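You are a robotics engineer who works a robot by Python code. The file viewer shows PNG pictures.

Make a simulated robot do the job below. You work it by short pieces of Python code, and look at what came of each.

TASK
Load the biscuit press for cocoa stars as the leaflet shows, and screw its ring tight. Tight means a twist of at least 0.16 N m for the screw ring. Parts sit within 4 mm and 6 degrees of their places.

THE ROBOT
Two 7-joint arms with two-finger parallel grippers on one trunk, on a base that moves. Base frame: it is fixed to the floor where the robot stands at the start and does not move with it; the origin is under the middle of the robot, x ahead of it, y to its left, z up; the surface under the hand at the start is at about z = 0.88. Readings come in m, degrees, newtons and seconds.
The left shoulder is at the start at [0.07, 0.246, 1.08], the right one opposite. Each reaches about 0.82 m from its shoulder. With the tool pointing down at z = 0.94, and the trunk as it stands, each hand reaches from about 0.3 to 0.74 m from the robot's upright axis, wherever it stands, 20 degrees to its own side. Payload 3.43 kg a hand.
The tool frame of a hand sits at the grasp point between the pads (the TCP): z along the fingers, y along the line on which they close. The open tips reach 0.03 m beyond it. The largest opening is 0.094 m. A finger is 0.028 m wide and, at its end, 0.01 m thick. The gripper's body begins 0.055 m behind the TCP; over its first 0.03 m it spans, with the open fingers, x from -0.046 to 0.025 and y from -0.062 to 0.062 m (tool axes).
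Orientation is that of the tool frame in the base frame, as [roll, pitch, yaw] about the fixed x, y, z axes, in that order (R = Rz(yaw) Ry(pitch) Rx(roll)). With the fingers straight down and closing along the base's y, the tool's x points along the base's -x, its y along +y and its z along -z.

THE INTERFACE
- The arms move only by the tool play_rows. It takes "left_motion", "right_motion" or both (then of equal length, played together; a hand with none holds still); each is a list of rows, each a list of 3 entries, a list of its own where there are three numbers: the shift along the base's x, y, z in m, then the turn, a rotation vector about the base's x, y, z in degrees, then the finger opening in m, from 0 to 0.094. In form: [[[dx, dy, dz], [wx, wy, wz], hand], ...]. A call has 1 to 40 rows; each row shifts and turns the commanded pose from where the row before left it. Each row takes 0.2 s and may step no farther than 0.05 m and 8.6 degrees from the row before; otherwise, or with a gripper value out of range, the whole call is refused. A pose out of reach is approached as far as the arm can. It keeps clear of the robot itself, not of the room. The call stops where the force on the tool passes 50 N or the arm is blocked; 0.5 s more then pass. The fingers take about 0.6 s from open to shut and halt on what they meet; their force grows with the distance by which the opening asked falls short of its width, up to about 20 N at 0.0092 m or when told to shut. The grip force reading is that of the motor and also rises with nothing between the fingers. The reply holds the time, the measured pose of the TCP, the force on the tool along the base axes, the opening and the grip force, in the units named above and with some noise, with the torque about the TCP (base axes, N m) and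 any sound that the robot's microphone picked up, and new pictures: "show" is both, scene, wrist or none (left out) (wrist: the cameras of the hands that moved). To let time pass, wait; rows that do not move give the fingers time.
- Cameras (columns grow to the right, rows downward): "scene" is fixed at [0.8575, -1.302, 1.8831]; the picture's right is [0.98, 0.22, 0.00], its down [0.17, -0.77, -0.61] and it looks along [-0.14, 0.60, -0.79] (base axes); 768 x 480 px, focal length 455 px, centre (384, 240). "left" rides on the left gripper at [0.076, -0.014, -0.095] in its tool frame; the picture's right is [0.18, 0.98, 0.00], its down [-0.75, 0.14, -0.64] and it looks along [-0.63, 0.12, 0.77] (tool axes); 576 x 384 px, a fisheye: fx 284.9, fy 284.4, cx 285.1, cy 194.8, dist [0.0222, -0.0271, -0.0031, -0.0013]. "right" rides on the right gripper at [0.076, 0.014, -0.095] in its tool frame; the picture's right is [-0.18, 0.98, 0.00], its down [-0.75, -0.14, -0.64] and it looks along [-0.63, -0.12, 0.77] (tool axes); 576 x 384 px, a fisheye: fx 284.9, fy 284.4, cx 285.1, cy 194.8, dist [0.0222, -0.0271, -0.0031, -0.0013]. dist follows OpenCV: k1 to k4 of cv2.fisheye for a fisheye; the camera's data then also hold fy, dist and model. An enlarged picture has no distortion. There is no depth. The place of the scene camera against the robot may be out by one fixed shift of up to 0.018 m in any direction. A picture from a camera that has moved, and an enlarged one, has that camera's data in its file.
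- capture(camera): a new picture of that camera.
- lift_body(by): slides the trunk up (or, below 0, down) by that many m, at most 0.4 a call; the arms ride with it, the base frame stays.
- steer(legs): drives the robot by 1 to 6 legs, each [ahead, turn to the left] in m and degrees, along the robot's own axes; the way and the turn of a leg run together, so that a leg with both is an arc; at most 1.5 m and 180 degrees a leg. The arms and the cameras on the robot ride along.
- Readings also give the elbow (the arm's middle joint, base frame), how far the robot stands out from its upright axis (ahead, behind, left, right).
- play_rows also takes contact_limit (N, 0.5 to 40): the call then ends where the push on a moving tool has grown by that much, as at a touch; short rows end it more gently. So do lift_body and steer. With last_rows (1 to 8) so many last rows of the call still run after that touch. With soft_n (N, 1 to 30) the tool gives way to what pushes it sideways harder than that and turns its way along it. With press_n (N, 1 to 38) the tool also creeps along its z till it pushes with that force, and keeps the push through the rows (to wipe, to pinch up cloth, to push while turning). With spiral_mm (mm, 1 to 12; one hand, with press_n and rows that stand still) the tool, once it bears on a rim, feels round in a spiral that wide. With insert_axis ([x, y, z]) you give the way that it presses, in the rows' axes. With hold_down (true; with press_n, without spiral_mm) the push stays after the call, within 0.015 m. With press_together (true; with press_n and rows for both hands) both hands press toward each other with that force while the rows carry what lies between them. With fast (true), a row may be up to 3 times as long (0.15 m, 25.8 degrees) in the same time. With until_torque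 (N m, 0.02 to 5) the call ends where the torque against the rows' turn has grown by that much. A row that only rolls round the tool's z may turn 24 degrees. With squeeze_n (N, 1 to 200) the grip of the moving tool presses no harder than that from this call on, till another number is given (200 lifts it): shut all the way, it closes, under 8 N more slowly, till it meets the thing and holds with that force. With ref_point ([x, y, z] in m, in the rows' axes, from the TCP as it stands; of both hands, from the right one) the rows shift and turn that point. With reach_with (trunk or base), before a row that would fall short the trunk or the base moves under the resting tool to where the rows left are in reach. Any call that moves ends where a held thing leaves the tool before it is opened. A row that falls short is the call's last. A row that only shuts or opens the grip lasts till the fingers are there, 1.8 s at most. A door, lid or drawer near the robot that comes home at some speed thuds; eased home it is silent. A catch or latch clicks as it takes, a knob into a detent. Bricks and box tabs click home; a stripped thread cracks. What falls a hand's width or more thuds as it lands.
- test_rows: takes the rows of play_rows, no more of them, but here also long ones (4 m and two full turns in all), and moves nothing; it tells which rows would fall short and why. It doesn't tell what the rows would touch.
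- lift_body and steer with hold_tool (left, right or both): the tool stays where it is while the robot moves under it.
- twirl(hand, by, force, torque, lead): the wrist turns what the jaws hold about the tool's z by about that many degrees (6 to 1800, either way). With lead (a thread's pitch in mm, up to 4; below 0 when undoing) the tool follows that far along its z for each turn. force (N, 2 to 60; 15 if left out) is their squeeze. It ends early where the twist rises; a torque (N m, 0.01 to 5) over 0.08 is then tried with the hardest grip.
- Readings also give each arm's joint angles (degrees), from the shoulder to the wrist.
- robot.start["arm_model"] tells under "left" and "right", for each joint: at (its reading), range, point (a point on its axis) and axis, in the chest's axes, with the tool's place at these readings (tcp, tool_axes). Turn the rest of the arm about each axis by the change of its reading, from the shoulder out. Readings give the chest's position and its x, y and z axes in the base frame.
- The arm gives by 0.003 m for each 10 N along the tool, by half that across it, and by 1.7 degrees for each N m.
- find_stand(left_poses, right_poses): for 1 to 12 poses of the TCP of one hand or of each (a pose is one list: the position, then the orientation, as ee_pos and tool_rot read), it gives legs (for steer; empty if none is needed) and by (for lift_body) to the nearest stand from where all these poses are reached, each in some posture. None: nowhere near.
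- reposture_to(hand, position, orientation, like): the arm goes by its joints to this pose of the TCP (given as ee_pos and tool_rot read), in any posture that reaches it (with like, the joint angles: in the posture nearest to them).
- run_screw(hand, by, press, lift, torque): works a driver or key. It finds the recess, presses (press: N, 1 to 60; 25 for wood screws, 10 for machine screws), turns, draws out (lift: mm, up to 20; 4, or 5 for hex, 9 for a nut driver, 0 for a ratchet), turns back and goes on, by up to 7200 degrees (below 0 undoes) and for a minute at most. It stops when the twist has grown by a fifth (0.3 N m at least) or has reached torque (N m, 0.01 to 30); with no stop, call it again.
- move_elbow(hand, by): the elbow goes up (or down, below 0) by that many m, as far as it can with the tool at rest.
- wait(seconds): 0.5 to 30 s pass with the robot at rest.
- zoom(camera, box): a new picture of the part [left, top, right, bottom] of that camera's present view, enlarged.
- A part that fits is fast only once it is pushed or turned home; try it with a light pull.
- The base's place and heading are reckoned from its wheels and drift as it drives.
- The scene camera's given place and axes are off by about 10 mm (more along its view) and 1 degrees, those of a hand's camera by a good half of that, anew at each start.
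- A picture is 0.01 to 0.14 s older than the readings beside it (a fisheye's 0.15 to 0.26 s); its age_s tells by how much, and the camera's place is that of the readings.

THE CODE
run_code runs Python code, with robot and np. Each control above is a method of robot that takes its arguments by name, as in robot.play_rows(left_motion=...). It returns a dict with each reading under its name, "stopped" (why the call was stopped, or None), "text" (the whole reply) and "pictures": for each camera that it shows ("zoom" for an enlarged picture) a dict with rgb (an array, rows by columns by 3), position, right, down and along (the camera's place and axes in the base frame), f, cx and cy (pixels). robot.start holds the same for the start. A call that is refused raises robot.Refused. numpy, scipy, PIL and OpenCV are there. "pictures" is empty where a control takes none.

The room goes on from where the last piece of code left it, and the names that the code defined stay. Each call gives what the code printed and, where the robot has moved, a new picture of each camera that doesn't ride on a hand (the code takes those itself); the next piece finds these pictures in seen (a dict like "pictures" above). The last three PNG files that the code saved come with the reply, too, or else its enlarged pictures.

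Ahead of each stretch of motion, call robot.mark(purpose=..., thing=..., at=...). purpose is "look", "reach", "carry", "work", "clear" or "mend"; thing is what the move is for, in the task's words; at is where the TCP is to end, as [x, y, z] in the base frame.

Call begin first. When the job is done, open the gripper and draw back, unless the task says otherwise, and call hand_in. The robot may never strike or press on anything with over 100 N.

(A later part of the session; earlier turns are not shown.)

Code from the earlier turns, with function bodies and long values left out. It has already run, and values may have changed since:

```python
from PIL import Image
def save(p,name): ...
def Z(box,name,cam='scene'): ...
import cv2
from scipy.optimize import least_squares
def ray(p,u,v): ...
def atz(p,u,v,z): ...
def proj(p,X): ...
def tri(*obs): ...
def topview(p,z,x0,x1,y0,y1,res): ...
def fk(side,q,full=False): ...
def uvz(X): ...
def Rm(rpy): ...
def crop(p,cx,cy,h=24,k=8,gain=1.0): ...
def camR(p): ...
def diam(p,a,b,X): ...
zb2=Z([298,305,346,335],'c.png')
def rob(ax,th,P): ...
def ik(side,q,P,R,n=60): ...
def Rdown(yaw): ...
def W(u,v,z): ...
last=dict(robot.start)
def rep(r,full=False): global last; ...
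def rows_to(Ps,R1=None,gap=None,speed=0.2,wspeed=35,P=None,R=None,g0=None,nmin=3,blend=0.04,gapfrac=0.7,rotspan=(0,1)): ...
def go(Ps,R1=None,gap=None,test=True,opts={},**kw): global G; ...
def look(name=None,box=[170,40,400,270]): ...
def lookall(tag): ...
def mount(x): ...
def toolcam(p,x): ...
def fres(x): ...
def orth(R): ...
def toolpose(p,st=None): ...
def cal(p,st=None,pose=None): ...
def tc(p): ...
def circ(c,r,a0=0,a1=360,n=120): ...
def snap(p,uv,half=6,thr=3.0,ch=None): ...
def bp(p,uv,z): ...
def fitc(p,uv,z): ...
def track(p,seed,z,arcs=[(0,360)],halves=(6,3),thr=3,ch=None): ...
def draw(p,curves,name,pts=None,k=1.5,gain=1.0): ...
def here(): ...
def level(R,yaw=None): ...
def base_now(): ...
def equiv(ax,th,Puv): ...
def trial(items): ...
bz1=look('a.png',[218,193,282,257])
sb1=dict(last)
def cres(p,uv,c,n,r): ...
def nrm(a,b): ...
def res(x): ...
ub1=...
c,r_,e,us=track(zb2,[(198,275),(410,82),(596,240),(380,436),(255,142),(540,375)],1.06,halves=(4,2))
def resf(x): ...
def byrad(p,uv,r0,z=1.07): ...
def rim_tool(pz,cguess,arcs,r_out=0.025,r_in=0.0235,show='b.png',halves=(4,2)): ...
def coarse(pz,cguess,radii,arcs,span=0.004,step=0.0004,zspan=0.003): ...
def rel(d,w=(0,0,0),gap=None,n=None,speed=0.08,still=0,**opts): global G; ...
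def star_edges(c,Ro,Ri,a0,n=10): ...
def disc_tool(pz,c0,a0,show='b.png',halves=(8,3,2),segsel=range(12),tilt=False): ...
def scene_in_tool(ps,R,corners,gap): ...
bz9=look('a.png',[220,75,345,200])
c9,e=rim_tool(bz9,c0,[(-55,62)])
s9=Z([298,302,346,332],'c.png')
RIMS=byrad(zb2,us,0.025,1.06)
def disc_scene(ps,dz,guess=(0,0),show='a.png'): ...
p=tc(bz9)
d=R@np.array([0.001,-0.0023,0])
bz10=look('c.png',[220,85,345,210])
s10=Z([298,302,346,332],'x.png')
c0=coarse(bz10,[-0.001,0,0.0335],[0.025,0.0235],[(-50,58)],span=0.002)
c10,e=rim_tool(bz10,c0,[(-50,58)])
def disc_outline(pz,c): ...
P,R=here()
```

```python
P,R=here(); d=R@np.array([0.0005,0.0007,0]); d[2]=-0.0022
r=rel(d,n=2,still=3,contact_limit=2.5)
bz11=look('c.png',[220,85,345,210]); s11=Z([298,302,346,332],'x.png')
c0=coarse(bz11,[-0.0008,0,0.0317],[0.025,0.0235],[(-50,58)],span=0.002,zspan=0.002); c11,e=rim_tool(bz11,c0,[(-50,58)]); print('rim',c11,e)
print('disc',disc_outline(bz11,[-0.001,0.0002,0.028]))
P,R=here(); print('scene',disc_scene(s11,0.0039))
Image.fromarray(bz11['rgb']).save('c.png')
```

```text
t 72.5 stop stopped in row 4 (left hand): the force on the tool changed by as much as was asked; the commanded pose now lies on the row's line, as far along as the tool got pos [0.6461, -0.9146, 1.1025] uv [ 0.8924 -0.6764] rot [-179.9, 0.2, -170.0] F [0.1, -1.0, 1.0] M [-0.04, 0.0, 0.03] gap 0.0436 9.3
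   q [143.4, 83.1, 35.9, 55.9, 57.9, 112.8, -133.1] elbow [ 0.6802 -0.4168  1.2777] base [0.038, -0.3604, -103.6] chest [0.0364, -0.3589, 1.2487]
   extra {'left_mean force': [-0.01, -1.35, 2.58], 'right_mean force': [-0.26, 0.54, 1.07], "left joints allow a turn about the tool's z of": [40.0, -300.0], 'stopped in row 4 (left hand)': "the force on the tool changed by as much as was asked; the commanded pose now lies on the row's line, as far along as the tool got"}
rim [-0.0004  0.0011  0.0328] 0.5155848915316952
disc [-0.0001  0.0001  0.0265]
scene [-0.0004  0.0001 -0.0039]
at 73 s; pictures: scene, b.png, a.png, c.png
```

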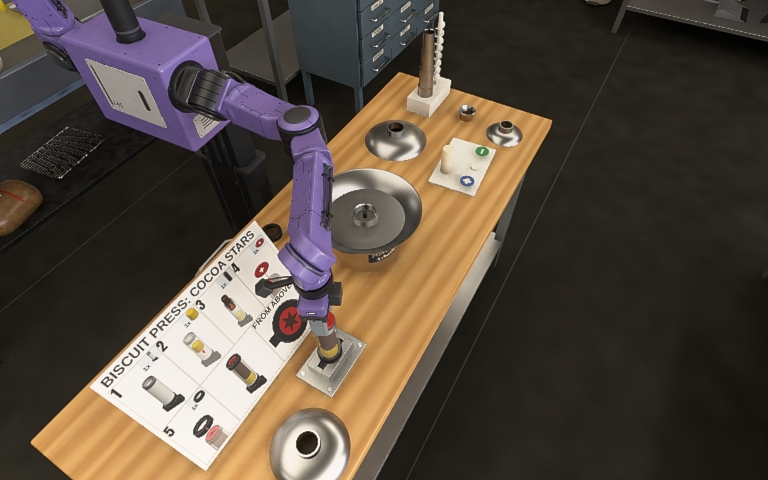

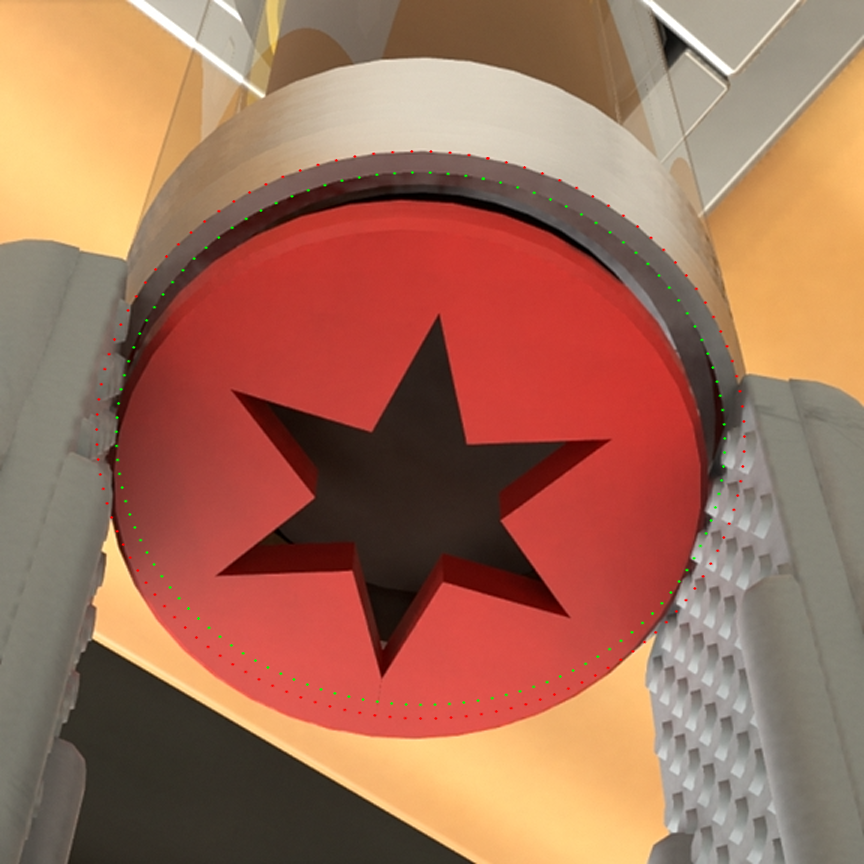

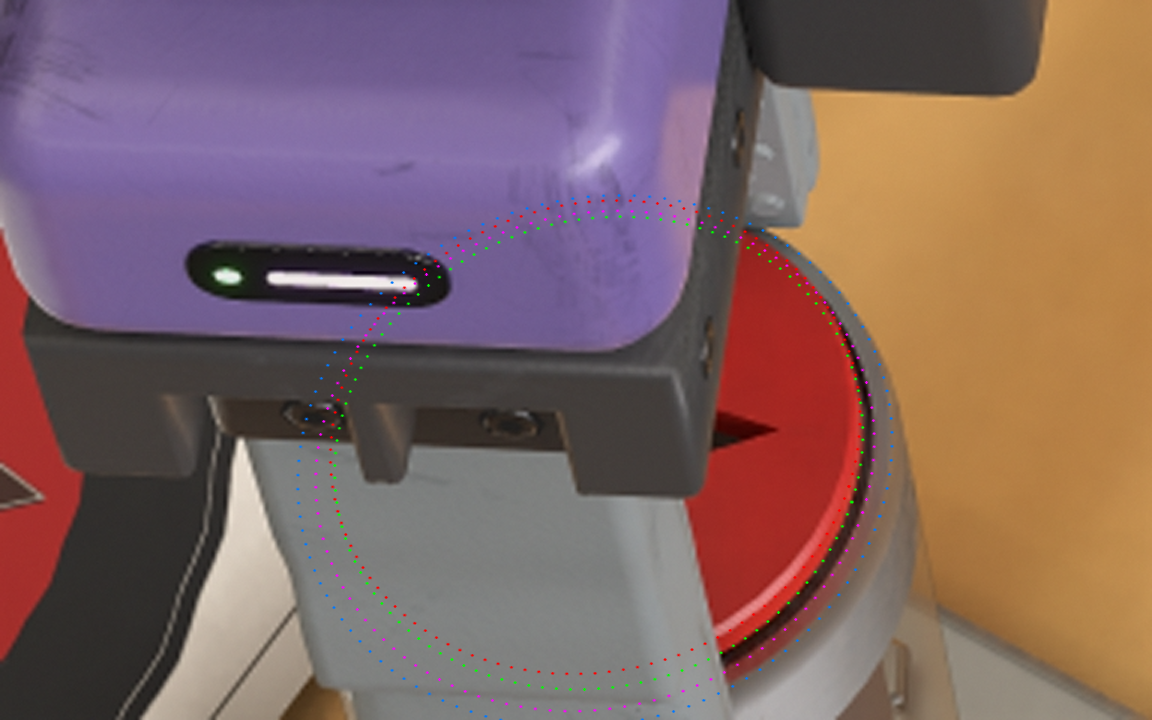

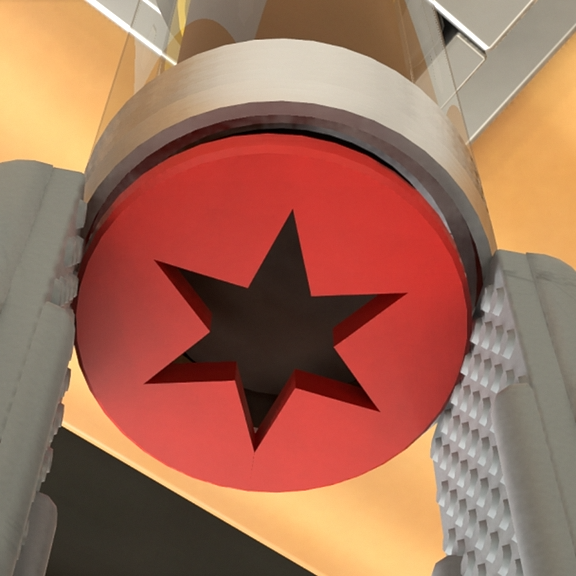

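```python
P,R=here(); d=R@np.array([0.0,0.0005,0]); d[2]=0.0006
r=rel(d,n=1,still=3)
bz12=look('c.png',[220,85,345,210]); s12=Z([298,302,346,332],'x.png')
c0=coarse(bz12,[-0.0006,0.0003,0.033],[0.025,0.0235],[(-50,58)],span=0.002,zspan=0.002); c12,e=rim_tool(bz12,c0,[(-50,58)]); print('rim',c12,e)
print('disc',disc_outline(bz12,[-0.001,0.0002,0.028]))
P,R=here(); print('scene',disc_scene(s12,0.0055))
Image.fromarray(bz12['rgb']).save('c.png')
```

```text
t 73.4 stop None pos [0.646, -0.9146, 1.1025] uv [ 0.8923 -0.6765] rot [-179.9, 0.2, -170.0] F [0.3, -0.1, 1.5] M [0.0, -0.01, 0.02] gap 0.0436 9.5
   q [143.4, 83.1, 35.9, 55.9, 57.9, 112.8, -133.1] elbow [ 0.6802 -0.4168  1.2777] base [0.038, -0.3604, -103.6] chest [0.0363, -0.3589, 1.2487]
   extra {'left_mean force': [0.26, 0.01, 0.53], 'right_mean force': [0.05, 0.05, -0.1], "left joints allow a turn about the tool's z of": [40.0, -300.0]}
rim [-0.0004  0.0011  0.0328] 0.5158363338852306
disc [-0.0001  0.0001  0.0265]
scene [-0.0006 -0.0007 -0.0055]
at 73 s; pictures: scene, b.png, a.png, c.png
```

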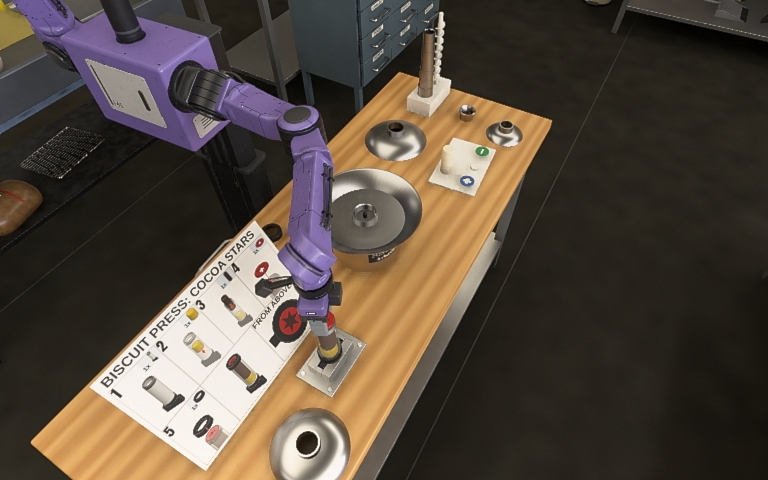

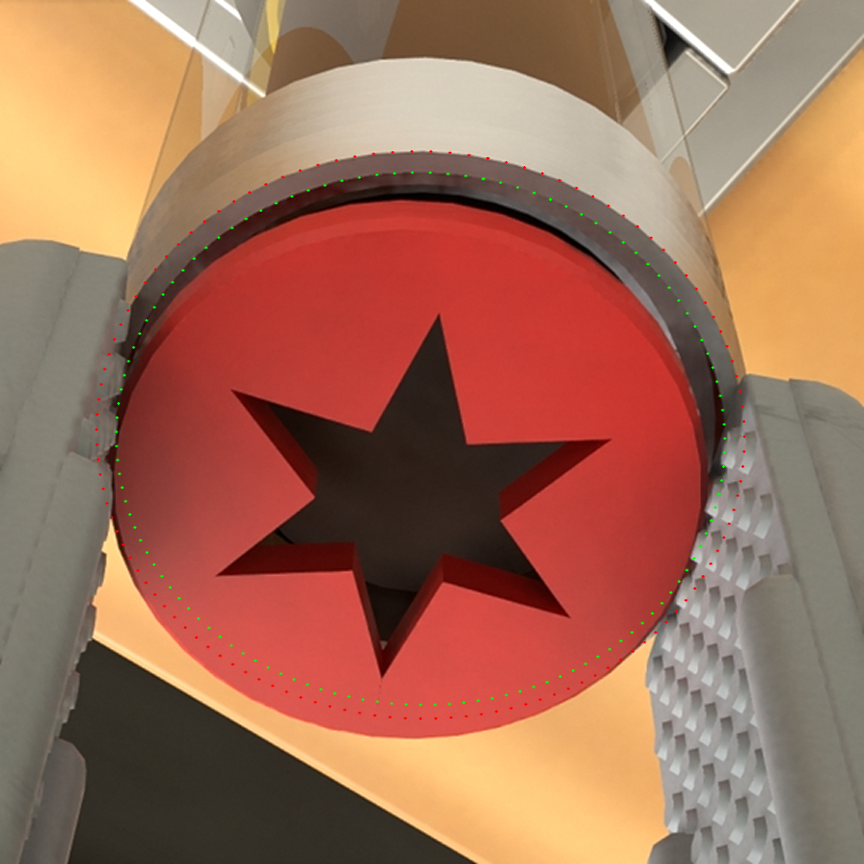

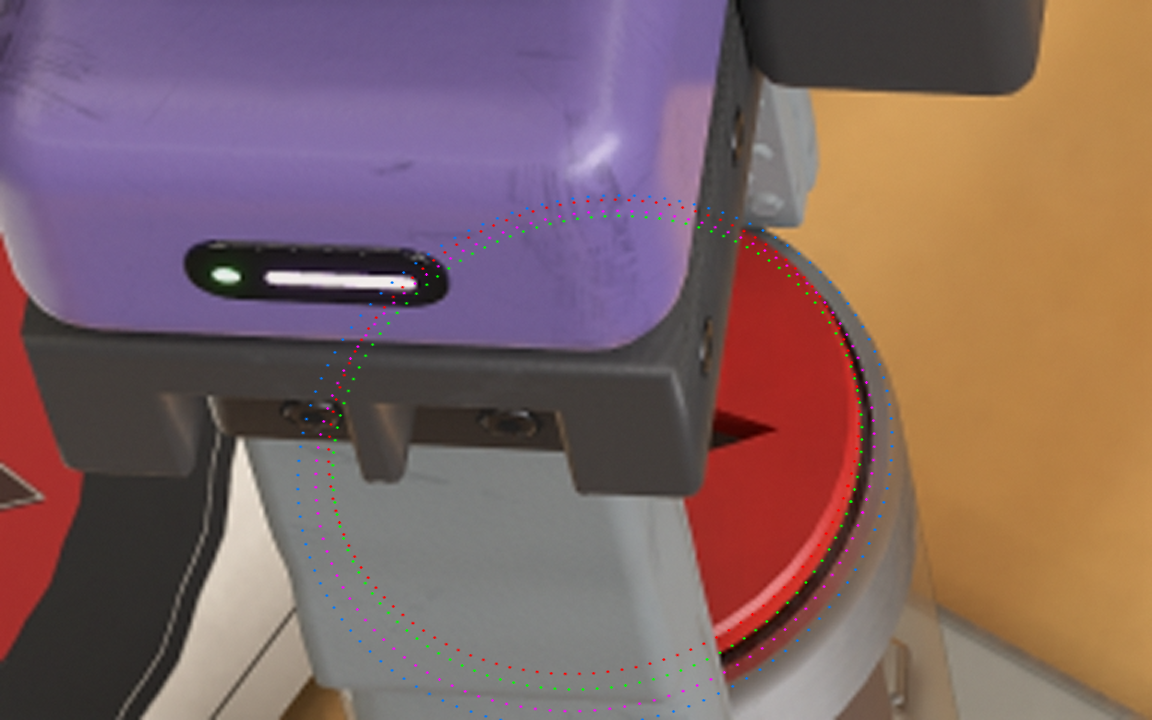

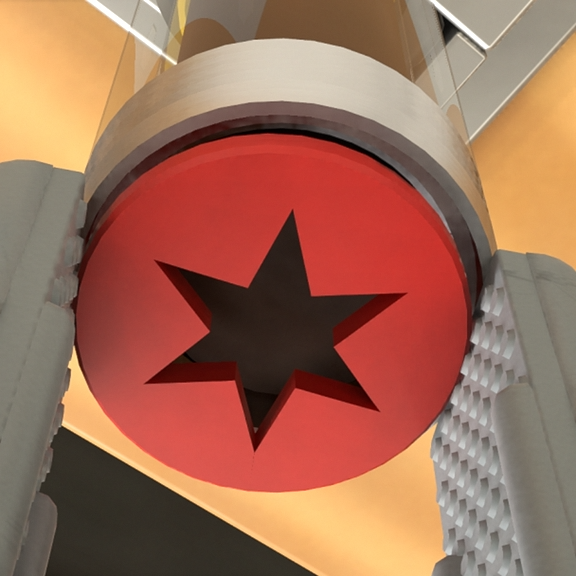

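```python
P,R=here(); d=R@np.array([0.0,0.0008,0]); d[2]=0.0004
r=rel(d,n=1,still=3)
def check():
    global bz12,s12,c12
    bz12=look('c.png',[220,85,345,210]); s12=Z([298,302,346,332],'x.png')
    c0=coarse(bz12,[-0.0006,0.0003,0.033],[0.025,0.0235],[(-50,58)],span=0.002,zspan=0.002); c12,e=rim_tool(bz12,c0,[(-50,58)],show=None); print('rim',c12,e)
    print('disc',disc_outline(bz12,[-0.001,0.0002,0.028]))
    print('scene',disc_scene(s12,c12[2]-0.0272))
    Image.fromarray(bz12['rgb']).save('c.png')
check()
```

```text
t 74.3 stop None pos [0.645, -0.9147, 1.104] uv [ 0.8914 -0.6769] rot [-179.9, 0.2, -170.1] F [1.0, -1.1, -0.9] M [0.02, 0.02, -0.01] gap 0.0436 9.7
   q [143.9, 83.3, 35.9, 56.2, 57.3, 113.2, -133.3] elbow [ 0.6814 -0.4147  1.2756] base [0.038, -0.3604, -103.6] chest [0.0364, -0.359, 1.2487]
   extra {'left_mean force': [-0.32, -0.03, 0.12], 'right_mean force': [0.03, 0.01, -0.26], "left joints allow a turn about the tool's z of": [40.0, -300.0]}
rim [-0.0005  0.0001  0.0335] 0.5073863863436917
disc [-0.0001  0.0001  0.0265]
scene [-0.0006  0.0001 -0.0063]
at 74 s; pictures: scene, x.png, a.png, c.png
```

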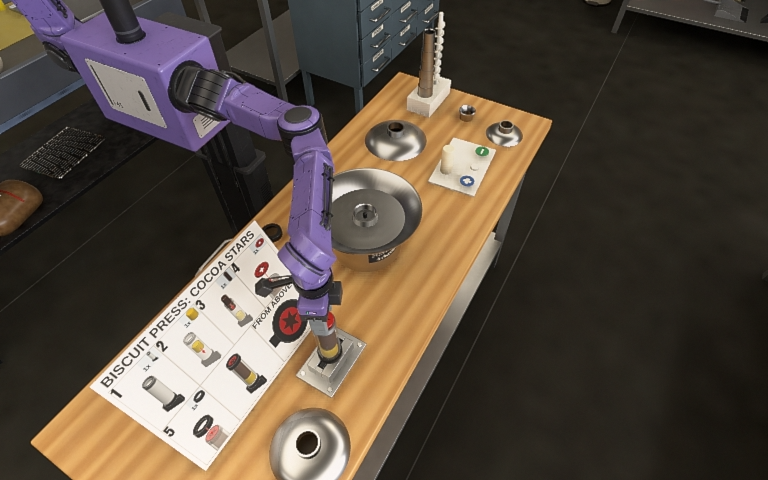

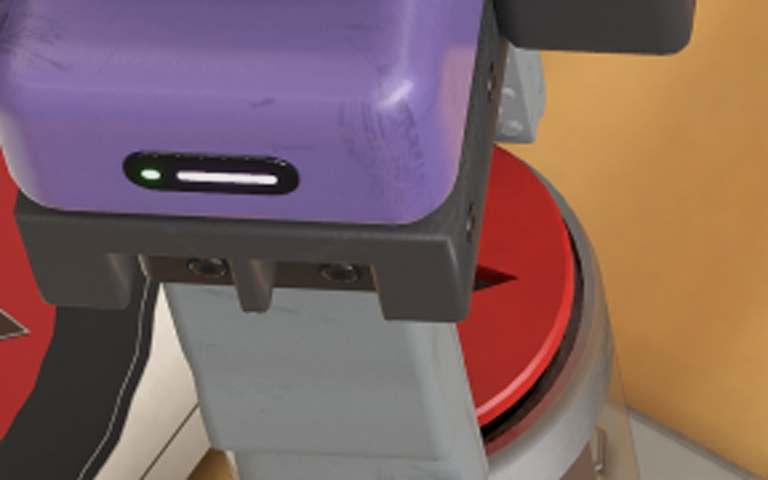

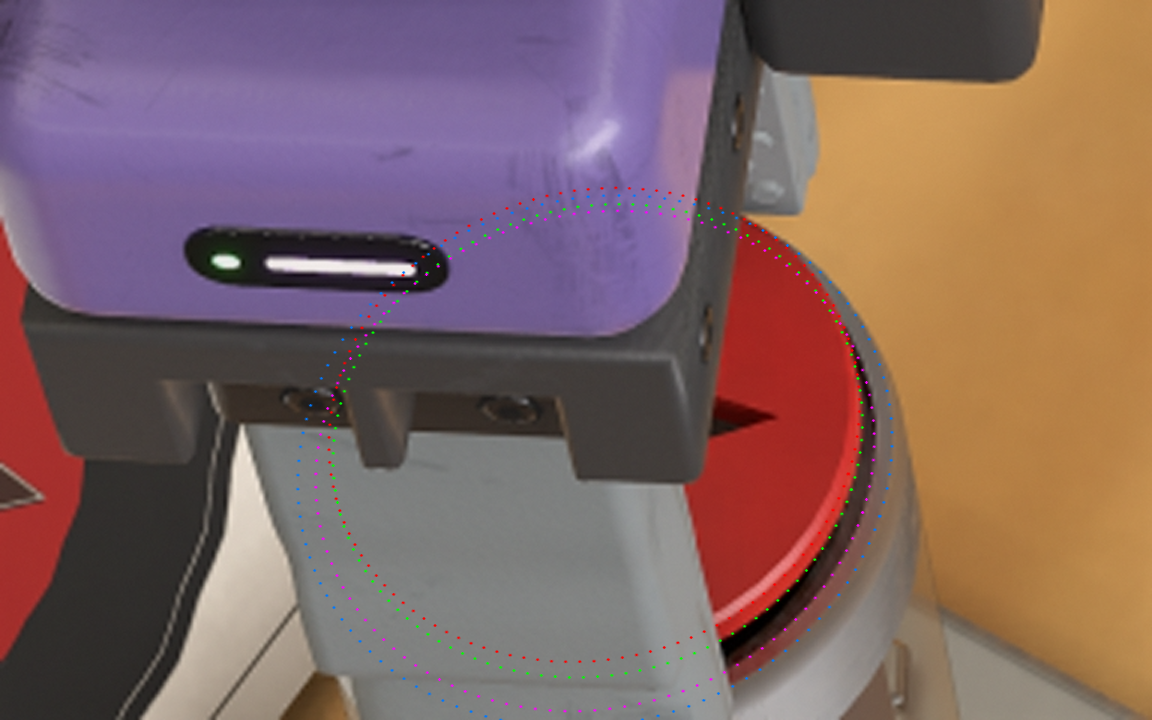

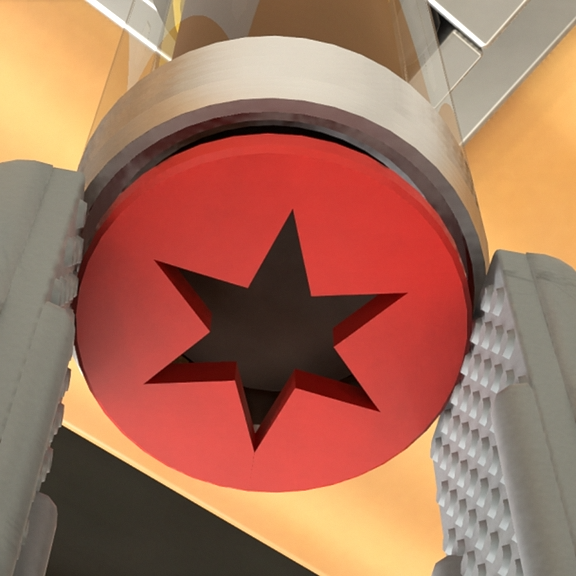

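```python
robot.mark(purpose='clear',thing='red star disc in its seat',at=[float(x) for x in here()[0]])
r=rel([0,0,0],gap=0.05,n=1,still=2)
bz13=look('a.png',[220,85,345,210]); s13=Z([298,302,346,332],'b.png')
```

```text
t 75.3 stop None pos [0.6453, -0.9148, 1.1037] uv [ 0.8917 -0.6769] rot [-179.9, 0.2, -170.0] F [0.5, -1.1, 0.4] M [0.02, 0.0, 0.0] gap 0.0498 0.0
   q [143.7, 83.2, 35.9, 56.0, 57.5, 113.1, -133.3] elbow [ 0.6814 -0.4147  1.2756] base [0.038, -0.3604, -103.6] chest [0.0364, -0.359, 1.2487]
   extra {'left_mean force': [-0.02, 0.04, -0.23], 'right_mean force': [0.05, -0.03, 0.12], "left joints allow a turn about the tool's z of": [40.0, -300.0]}
at 75 s; pictures: scene, a.png, b.png
```

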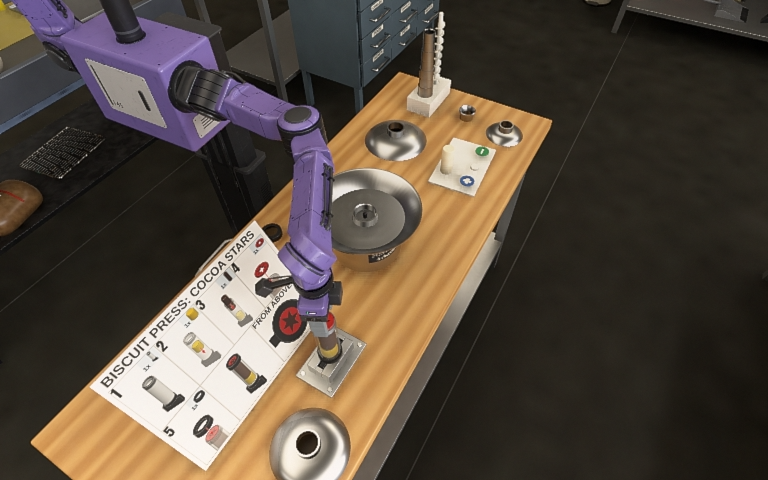

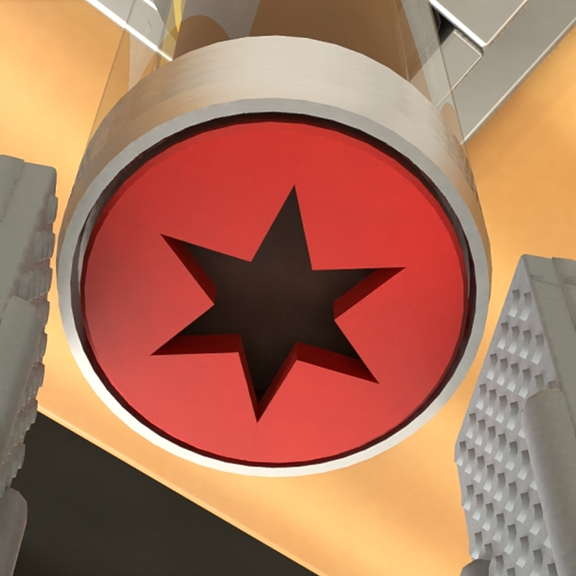

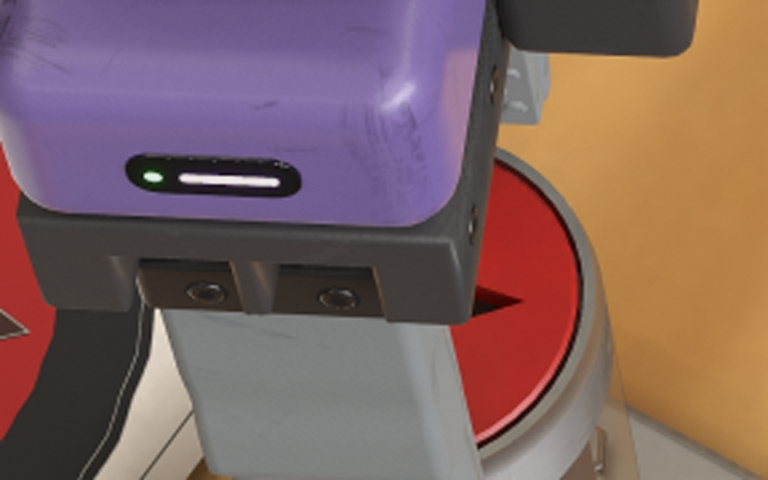

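```python
c13,e=rim_tool(bz13,c12,[(-180,180)],show=None); print('rim',c13,e)
xd,e,n=disc_tool(bz13,c13+[-0.001,0.0003,0.001],57.2,show=None,tilt=True); print('disc',xd[:4],np.degrees(xd[4:]),e)
P,R=here(); BARREL3=P+R@c13; print(BARREL3,'star world angle',(np.degrees(np.arctan2(R[1,0],R[0,0]))-xd[3])%60)
# unwrap the thread from the side view
p1=cal(bz1,sb1); cb1=byrad(p1,ub1,0.025)
az=np.degrees(np.arctan2(*(p1['position']-cb1)[1::-1])); aa=np.radians(np.linspace(az-70,az+70,700)); dz=np.linspace(-0.001,0.019,401)
Xg=np.array([[cb1+[0.0252*np.cos(a),0.0252*np.sin(a),-z] for a in aa] for z in dz]); uv=proj(p1,Xg.reshape(-1,3)).astype(np.float32)
un=cv2.remap(np.asarray(bz1['rgb']),uv[:,0].reshape(401,700),uv[:,1].reshape(401,700),cv2.INTER_CUBIC); Image.fromarray(un).save('a.png')
prof=un[:,330:370].mean((1,2)); from scipy.signal import find_peaks
print('grooves mm',dz[find_peaks(-prof,prominence=8)[0]]*1000)
A0,th0=base_now(); A1=A0-0.2*np.array([np.cos(np.radians(th0)),np.sin(np.radians(th0))]); print(A1)
trial([(P+[0,0,0.06],0),(equiv(A1,th0,(0.527,-0.446,1.14)),65),(equiv(A1,th0,(0.527,-0.446,0.914)),0),(equiv(A1,th0,(0.527,-0.446,1.14)),30),(P+[0,0,0.05],85),(P+[0,0,-0.015],0),(P+[0,0,-0.02],-200)])
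```

```text
rim [-0.0003  0.0002  0.033 ] 0.027012220637882833
disc [-0.0013  0.0005  0.0339 57.2283] [0.2537 0.0026] 0.8289316761842102
[ 0.6459 -0.9144  1.0704] star world angle 12.806757841686306
grooves mm [ 5.    7.95 10.95 13.95]
[ 0.1312 -0.1325]
every row is in reach
at 75 s; pictures: scene, a.png
```

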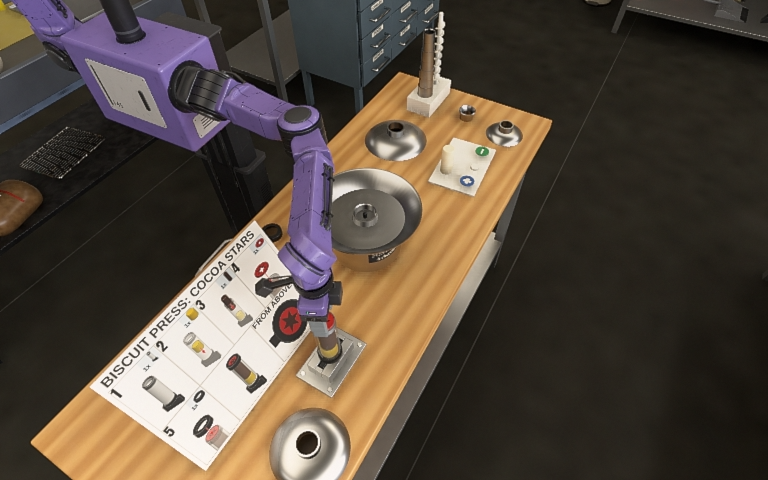

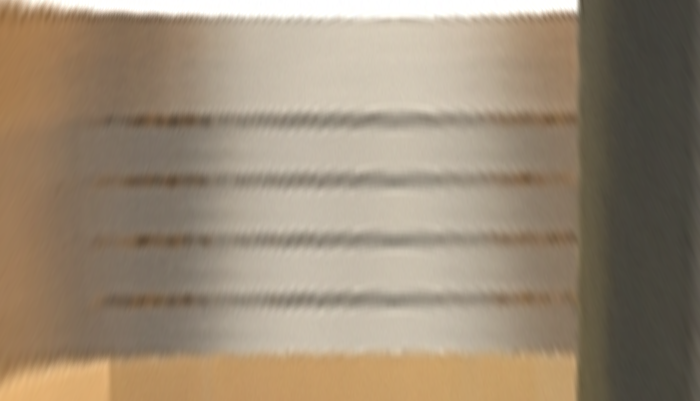

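```python
robot.mark(purpose='clear',thing='red star disc in its seat',at=[float(x) for x in P+[0,0,0.06]])
rows=[[[0,0,z],[0,0,0],g] for z,g in ((0.008,0.05),(0.022,0.05),(0.022,0.078),(0.008,0.078))]
r=rep(robot.play_rows(left_motion=rows)); G=0.078
robot.mark(purpose='reach',thing='screw ring',at=[float(x) for x in W(0.527,-0.446,0.915)])
r=rep(robot.steer(legs=[[-0.2,0]])); print(base_now())
s14=Z([298,302,346,332],'c.png'); s15=Z([280,300,380,380],'b.png')
rows=rows_to([W(0.53,-0.446,1.16),W(0.527,-0.446,0.99)],Rdown(-105),0.078,speed=0.22,P=here()[0],blend=0.09,rotspan=(0,0.8))+[[[0,0,0],[0,0,0],0.078]]*3
t=robot.test_rows(left_motion=rows)['text']; print(t)
if 'every row' in t and r['stopped'] is None:
    r=rep(robot.play_rows(left_motion=rows))
    L15=lookall('over ring'); rz1=look(None,[215,55,355,195]); sr1=dict(last)
    Image.fromarray(np.hstack([L15['w']['rgb'],rz1['rgb']])).save('a.png')
```

```text
t 76.5 stop None pos [0.6454, -0.9136, 1.1638] uv [ 0.8914 -0.6757] rot [-180.0, 0.1, -170.1] F [-0.4, -1.0, 0.0] M [0.03, 0.0, 0.02] gap 0.0777 0.1
   q [150.2, 79.5, 35.1, 52.9, 51.5, 123.3, -140.1] elbow [ 0.6777 -0.4208  1.2966] base [0.038, -0.3604, -103.6] chest [0.0363, -0.3589, 1.2487]
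   extra {"left joints allow a turn about the tool's z of": [30.0, -310.0]}
t 78.9 stop None pos [0.6917, -0.7188, 1.1638] uv [ 0.8767 -0.476 ] rot [179.8, 0.3, -170.2] F [0.2, -0.5, 0.3] M [0.01, -0.03, 0.03] gap 0.0777 0.0
   q [149.9, 79.2, 35.1, 52.6, 51.8, 123.2, -140.2] elbow [ 0.6639 -0.2194  1.2988] base [0.0874, -0.1615, -104.1] chest [0.0855, -0.1608, 1.2499]
(array([ 0.1321, -0.1275]), -86.5)
every row is in reach
t 83.1 stop None pos [0.3683, -0.582, 0.9914] uv [ 0.527  -0.4434] rot [-179.9, 0.1, -105.3] F [-0.4, -0.5, 0.5] M [0.01, -0.01, 0.01] gap 0.0777 0.2
   q [145.8, 111.7, 27.7, 132.3, 31.2, 118.1, -11.0] elbow [ 0.65   -0.1312  1.1601] base [0.0874, -0.1614, -104.1] chest [0.0833, -0.1596, 1.2499]
   extra {'left_mean force': [-0.44, -0.22, -0.33], 'right_mean force': [-0.05, 0.01, -0.09], "left joints allow a turn about the tool's z of": [170.0, -230.0]}
at 83 s; pictures: scene, c.png, b.png, a.png
```

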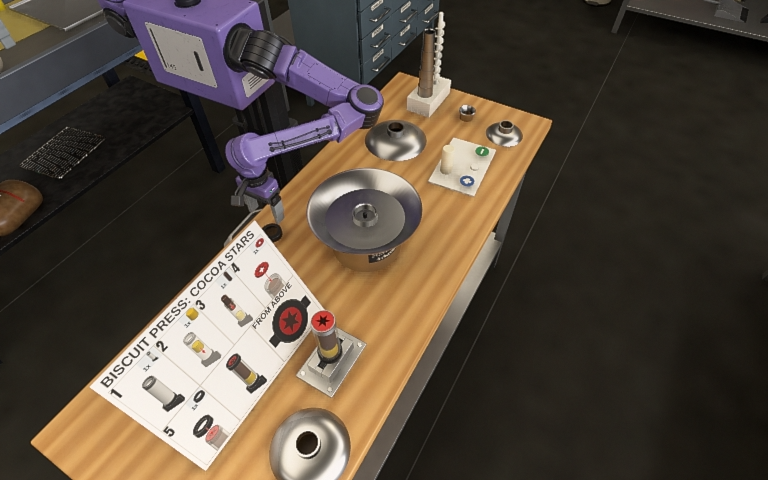

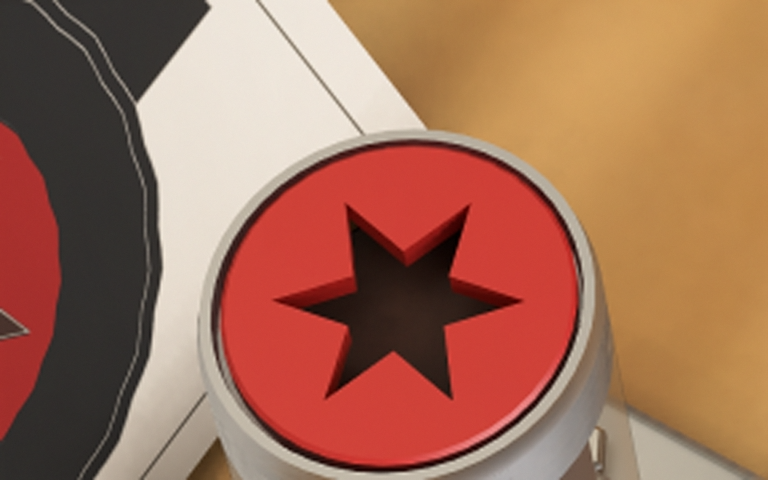

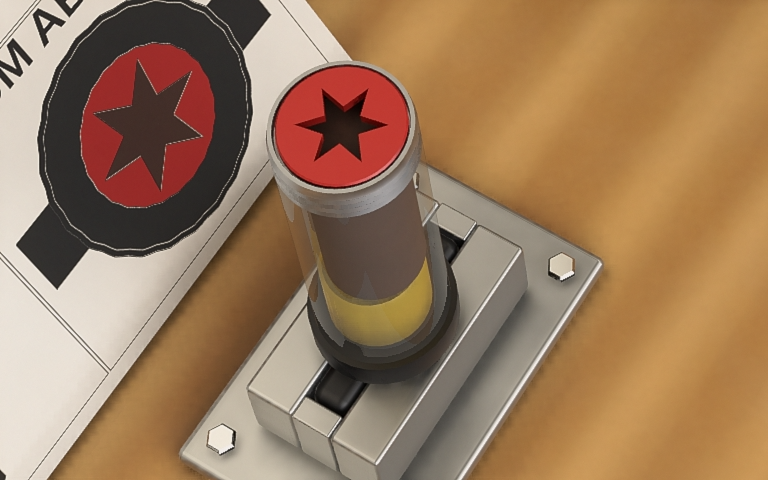

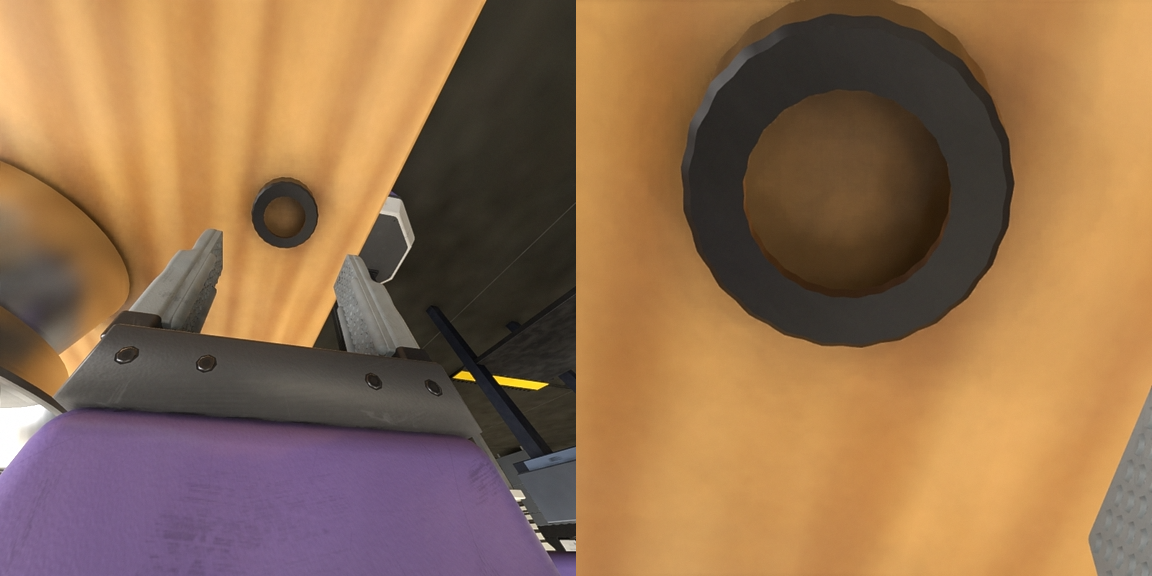

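```python
rz1=look(None,[222,42,342,162]); p=cal(rz1,sr1); P,R=toolpose(rz1,sr1)
cg=atz(cal(L15['w'],sr1),284.5,214.5,0.896); print(cg)
def ring_fit(p,c,r,arcs,h=(10,5),thr=2):
    c=np.array(c,float)
    for hh in h:
        u=np.vstack([snap(p,proj(p,circ(c,r,a,b,int((b-a)/2))),hh,thr) for a,b in arcs])
        X=bp(p,u,c[2])[:,:2]; f=least_squares(lambda x:(np.linalg.norm(X-x[:2],axis=1)-x[2])/4e-4,[c[0],c[1],r],x_scale=1e-3,loss='cauchy'); c[:2]=f.x[:2]; r=f.x[2]
    return c,r,u
ci,ri,ui=ring_fit(p,cg,0.018,[(175,335)]); print('hole',ci,ri)
co,ro,uo=ring_fit(p,ci-[0,0,0.001],0.0288,[(-5,155)]); print('outer',co,ro)
cb,rb,ub=ring_fit(p,np.r_[ci[:2],0.881],ro,[(205,305)]); print('bottom',cb,rb)
for z in (0.879,0.88,0.881,0.882,0.883): print(z,np.median(np.linalg.norm(bp(p,ub,z)[:,:2]-ci[:2],axis=1)))
draw(p,[circ(ci,ri),circ(co,ro),circ(np.r_[ci[:2],0.881],ro),circ(ci-[0,0,0.003],ri)],'a.png',gain=1.3)
X=bp(p,uo,co[2])-co; print(np.round(np.linalg.norm(X,axis=1)*1000,1))
q=np.array(last['left_joint angles']); Cp=np.array(last['chest position']); Ca=np.array(last['chest axes']).T
for z in np.linspace(0.99,0.914,5):
    q=ik('left',q,Ca.T@(np.r_[ci[:2],z]-Cp),Ca.T@R); pts=fk('left',q,True)[2]; e_,w_=uvz(Cp+Ca@pts[3]),uvz(Cp+Ca@pts[5])
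    seg=e_+np.linspace(0,1,30)[:,None]*(w_-e_); dd=np.hypot(np.linalg.norm(seg[:,:2]-[0.785,-0.355],axis=1)-0.147,seg[:,2]-1.05).min()
    print(round(z,3),np.round(q),e_,round(dd,3))
trial([(np.r_[ci[:2],0.914],0),(np.r_[ci[:2],1.16],20),(W(0.878,-0.476,1.15),95),(W(0.878,-0.476,1.09),0),(W(0.878,-0.476,1.085),-200)])
```

```text
[ 0.3677 -0.5898  0.896 ]
hole [ 0.3679 -0.5864  0.896 ] 0.018433194607921557
outer [ 0.3679 -0.5864  0.895 ] 0.029491829830843662
bottom [ 0.3679 -0.5872  0.881 ] 0.029098561431791126
0.879 0.0295049794039142
0.88 0.029656021698994207
0.881 0.02980567147688279
0.882 0.029963706446406155
0.883 0.030138870124652904
[29.4 29.5 29.6 29.7 29.6 29.4 29.3 29.3 29.4 29.6 29.7 29.6 29.5 29.4 29.3 29.4 29.5 29.6 29.7 29.5 29.4 29.3 29.3 29.4 29.6 29.7 29.6 29.5 29.4
 29.3 29.4 29.5 29.7 29.7 29.5 29.4 29.3 29.4 29.5 29.6 29.7 29.6 29.5 29.3 29.3 29.4 29.6 29.7 29.6 29.5 29.4 29.3 29.4 29.5 29.6 29.7 29.6 29.4
 29.3 29.3 29.4 29.5 29.7 29.6 29.5 29.3 29.3 29.4 29.5 29.6 29.7 29.5 29.4 29.3 29.3 29.5 29.6 29.7 29.6 29.5]
0.99 [147. 111.  26. 131.  32. 117. -11.] [ 0.6505 -0.1361  1.1585] 0.131
0.971 [147. 112.  23. 130.  31. 114.  -9.] [ 0.6485 -0.1347  1.1535] 0.122
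0.952 [148. 113.  19. 129.  30. 111.  -8.] [ 0.6465 -0.1339  1.1484] 0.113
0.933 [149. 113.  15. 128.  29. 108.  -7.] [ 0.6444 -0.1337  1.143 ] 0.104
0.914 [150. 114.  11. 126.  28. 105.  -6.] [ 0.6419 -0.1338  1.1369] 0.094
every row is in reach
at 83 s; pictures: scene, a.png
```

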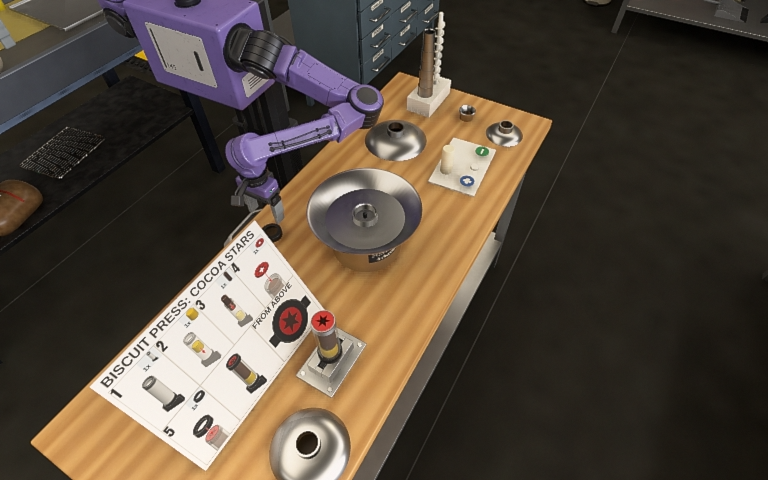

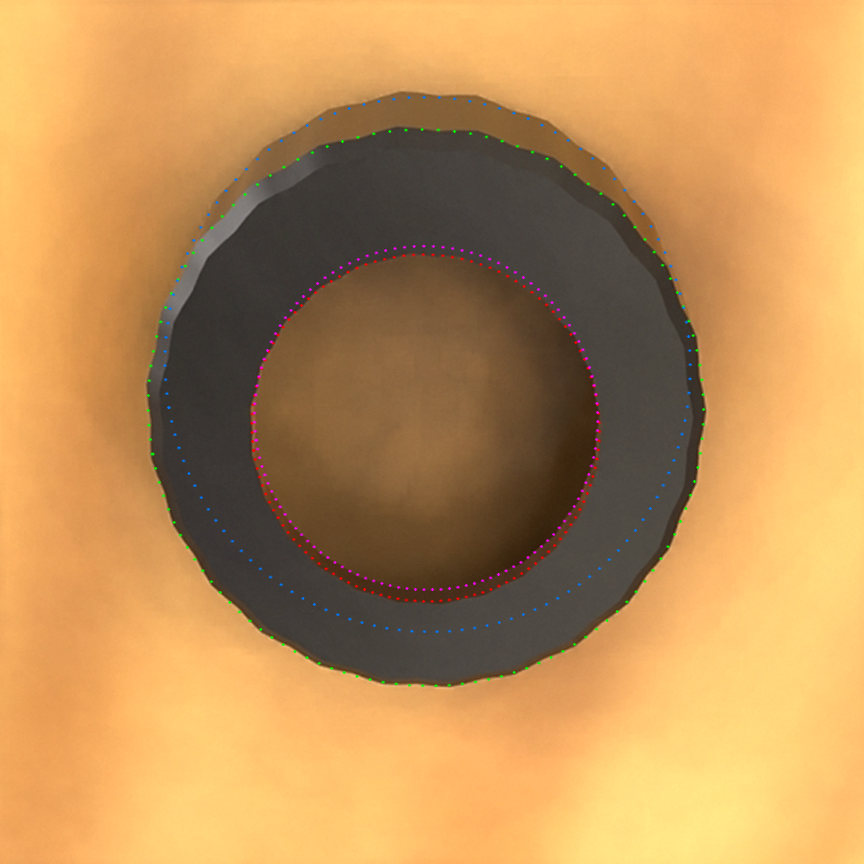

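```python
RA=(rz1,sr1,ui,uo,ub)
P,R=here()
r=rel(np.array([0.3679,-0.5867,0.9165])-P,gap=0.074,speed=0.12,still=3)
rz2=look(None,[195,75,365,245]); sr2=dict(last); p=cal(rz2,sr2); P,R=toolpose(rz2,sr2); print(P,level(R))
ci2,ri2,ui2=ring_fit(p,ci,ri,[(175,335)],h=(14,5)); co2,ro2,uo2=ring_fit(p,ci2-[0,0,0.001],ro,[(5,145)]); cb2,rb2,ub2=ring_fit(p,np.r_[ci2[:2],0.879],ro,[(205,305)])
pa=cal(rz1,sr1)
for z in (0.894,0.896,0.898,0.90): print(z,fitc(pa,ui,z)[:2],fitc(p,ui2,z)[:2])
print(co2,ro2,cb2,rb2)
draw(p,[circ(ci2,ri2),circ(co2,ro2),circ(np.r_[ci2[:2],0.879],ro2),circ(ci2-[0,0,0.003],ri2)],'a.png',gain=1.3)
```

```text
t 84.8 stop None pos [0.3672, -0.5881, 0.9164] uv [ 0.5278 -0.4495] rot [-179.9, 0.1, -105.3] F [0.2, -0.4, -0.2] M [0.0, 0.02, 0.02] gap 0.0737 0.0
   q [151.5, 114.6, 10.9, 126.0, 27.3, 106.3, -6.8] elbow [ 0.6403 -0.1326  1.1323] base [0.0874, -0.1614, -104.1] chest [0.0833, -0.1595, 1.2496]
   extra {'left_mean force': [0.21, -0.59, -0.25], 'right_mean force': [-0.12, 0.29, -0.21], "left joints allow a turn about the tool's z of": [180.0, -220.0]}
[ 0.3673 -0.5877  0.916 ] [-0.0377  0.0904  0.    ]
0.894 (array([ 0.368 , -0.5856,  0.894 ]), np.float64(0.01864133957303769)) (array([ 0.3683, -0.5857,  0.894 ]), np.float64(0.018701836533717823))
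0.896 (array([ 0.3679, -0.5864,  0.896 ]), np.float64(0.018444444164577852)) (array([ 0.3682, -0.587 ,  0.896 ]), np.float64(0.018372595444130342))
0.898 (array([ 0.3678, -0.5871,  0.898 ]), np.float64(0.01824754710003531)) (array([ 0.368 , -0.5883,  0.898 ]), np.float64(0.01804333583871257))
0.9 (array([ 0.3677, -0.5878,  0.9   ]), np.float64(0.01805064828295649)) (array([ 0.3678, -0.5896,  0.9   ]), np.float64(0.017714057327145524))
[ 0.3682 -0.5869  0.895 ] 0.02933849723445122 [ 0.3681 -0.5871  0.879 ] 0.029379005986441456
at 85 s; pictures: scene, a.png
```

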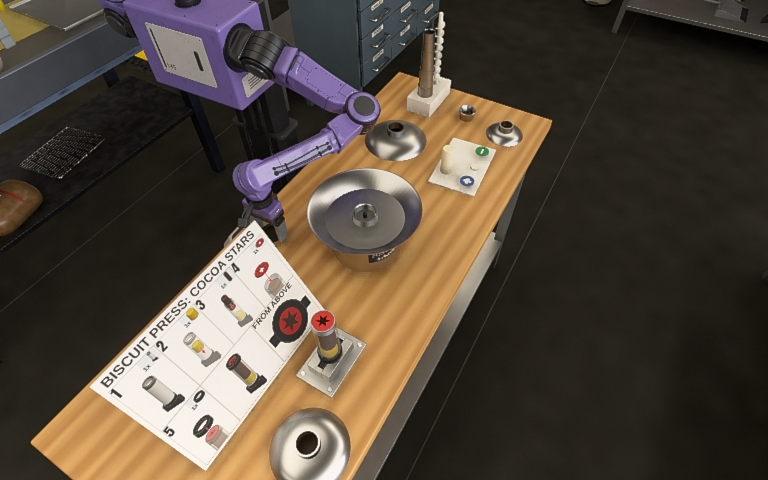

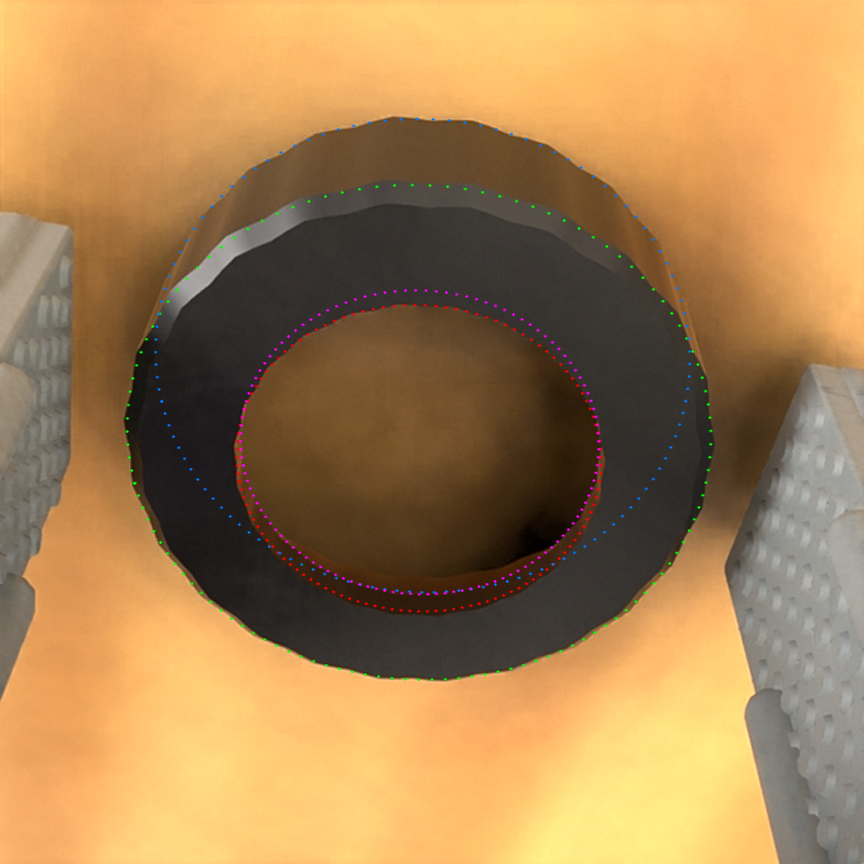

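```python
rows=[[[0.0008,0.0012,-0.0008],[0,0,0],0.068],[[0,0,0],[0,0,0],0.068],[[0,0,0],[0,0,0],0.0],[[0,0,0],[0,0,0],0.0]]
r=rep(robot.play_rows(left_motion=rows,squeeze_n=18)); G=0.0
def ring_tool(pz,c,show='a.png',tilt=True):
    p=tc(pz); x=np.r_[c,np.radians(-0.35),0]
    for h in (12,5):
        n=nrm(x[3],x[4])
        ui=snap(p,proj(p,circ(x[:3],0.0185,-80,80,70)),h,2); uo=snap(p,proj(p,circ(x[:3]+n*0.001,0.0296,120,240,60)),h,2); ub=snap(p,proj(p,circ(x[:3]+n*0.017,0.0296,-45,45,50)),h,2)
        def res(y):
            n=nrm(y[3],y[4]); return np.r_[cres(p,ui,y[:3],n,0.0185)/2e-4,cres(p,uo,y[:3]+n*0.001,n,0.0296)/2e-4,cres(p,ub,y[:3]+n*0.017,n,0.0296)/2e-4,(y[3:]-[np.radians(-0.35),0])/(0.1 if tilt else 1e-4)]
        f=least_squares(res,x,x_scale=[1e-3]*3+[0.01]*2,loss='cauchy',f_scale=2); x=f.x
    n=nrm(x[3],x[4])
    if show: draw(p,[circ(x[:3],0.0185),circ(x[:3]+n*0.001,0.0296),circ(x[:3]+n*0.017,0.0296)],show,gain=1.2)
    return x[:3],np.degrees(x[3:]),np.median(np.abs(f.fun))
print('before',ring_tool(rz2,[-0.0015,-0.0005,0.021],None))
rz3=look(None,[195,75,365,245]); print('gripped',ring_tool(rz3,[0,0,0.0202]))
```

```text
t 86.1 stop None pos [0.368, -0.5854, 0.9154] uv [ 0.5278 -0.4467] rot [-179.9, 0.1, -105.3] F [0.0, 1.2, 0.4] M [0.02, 0.0, 0.02] gap 0.0579 16.5
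   q [150.7, 114.8, 11.6, 126.2, 27.2, 106.2, -6.9] elbow [ 0.6467 -0.1324  1.1334] base [0.0874, -0.1614, -104.1] chest [0.0833, -0.1596, 1.2496]
   extra {'left_mean force': [0.18, 0.31, -0.09], 'right_mean force': [0.1, -0.02, 0.06], "left joints allow a turn about the tool's z of": [180.0, -220.0]}
before (array([-0.0013, -0.0005,  0.0205]), array([0.3339, 0.0878]), np.float64(0.5046687077357812))
gripped (array([0.0007, 0.0001, 0.0191]), array([0.3427, 0.0494]), np.float64(0.47782533424396356))
at 86 s; pictures: scene, a.png
```

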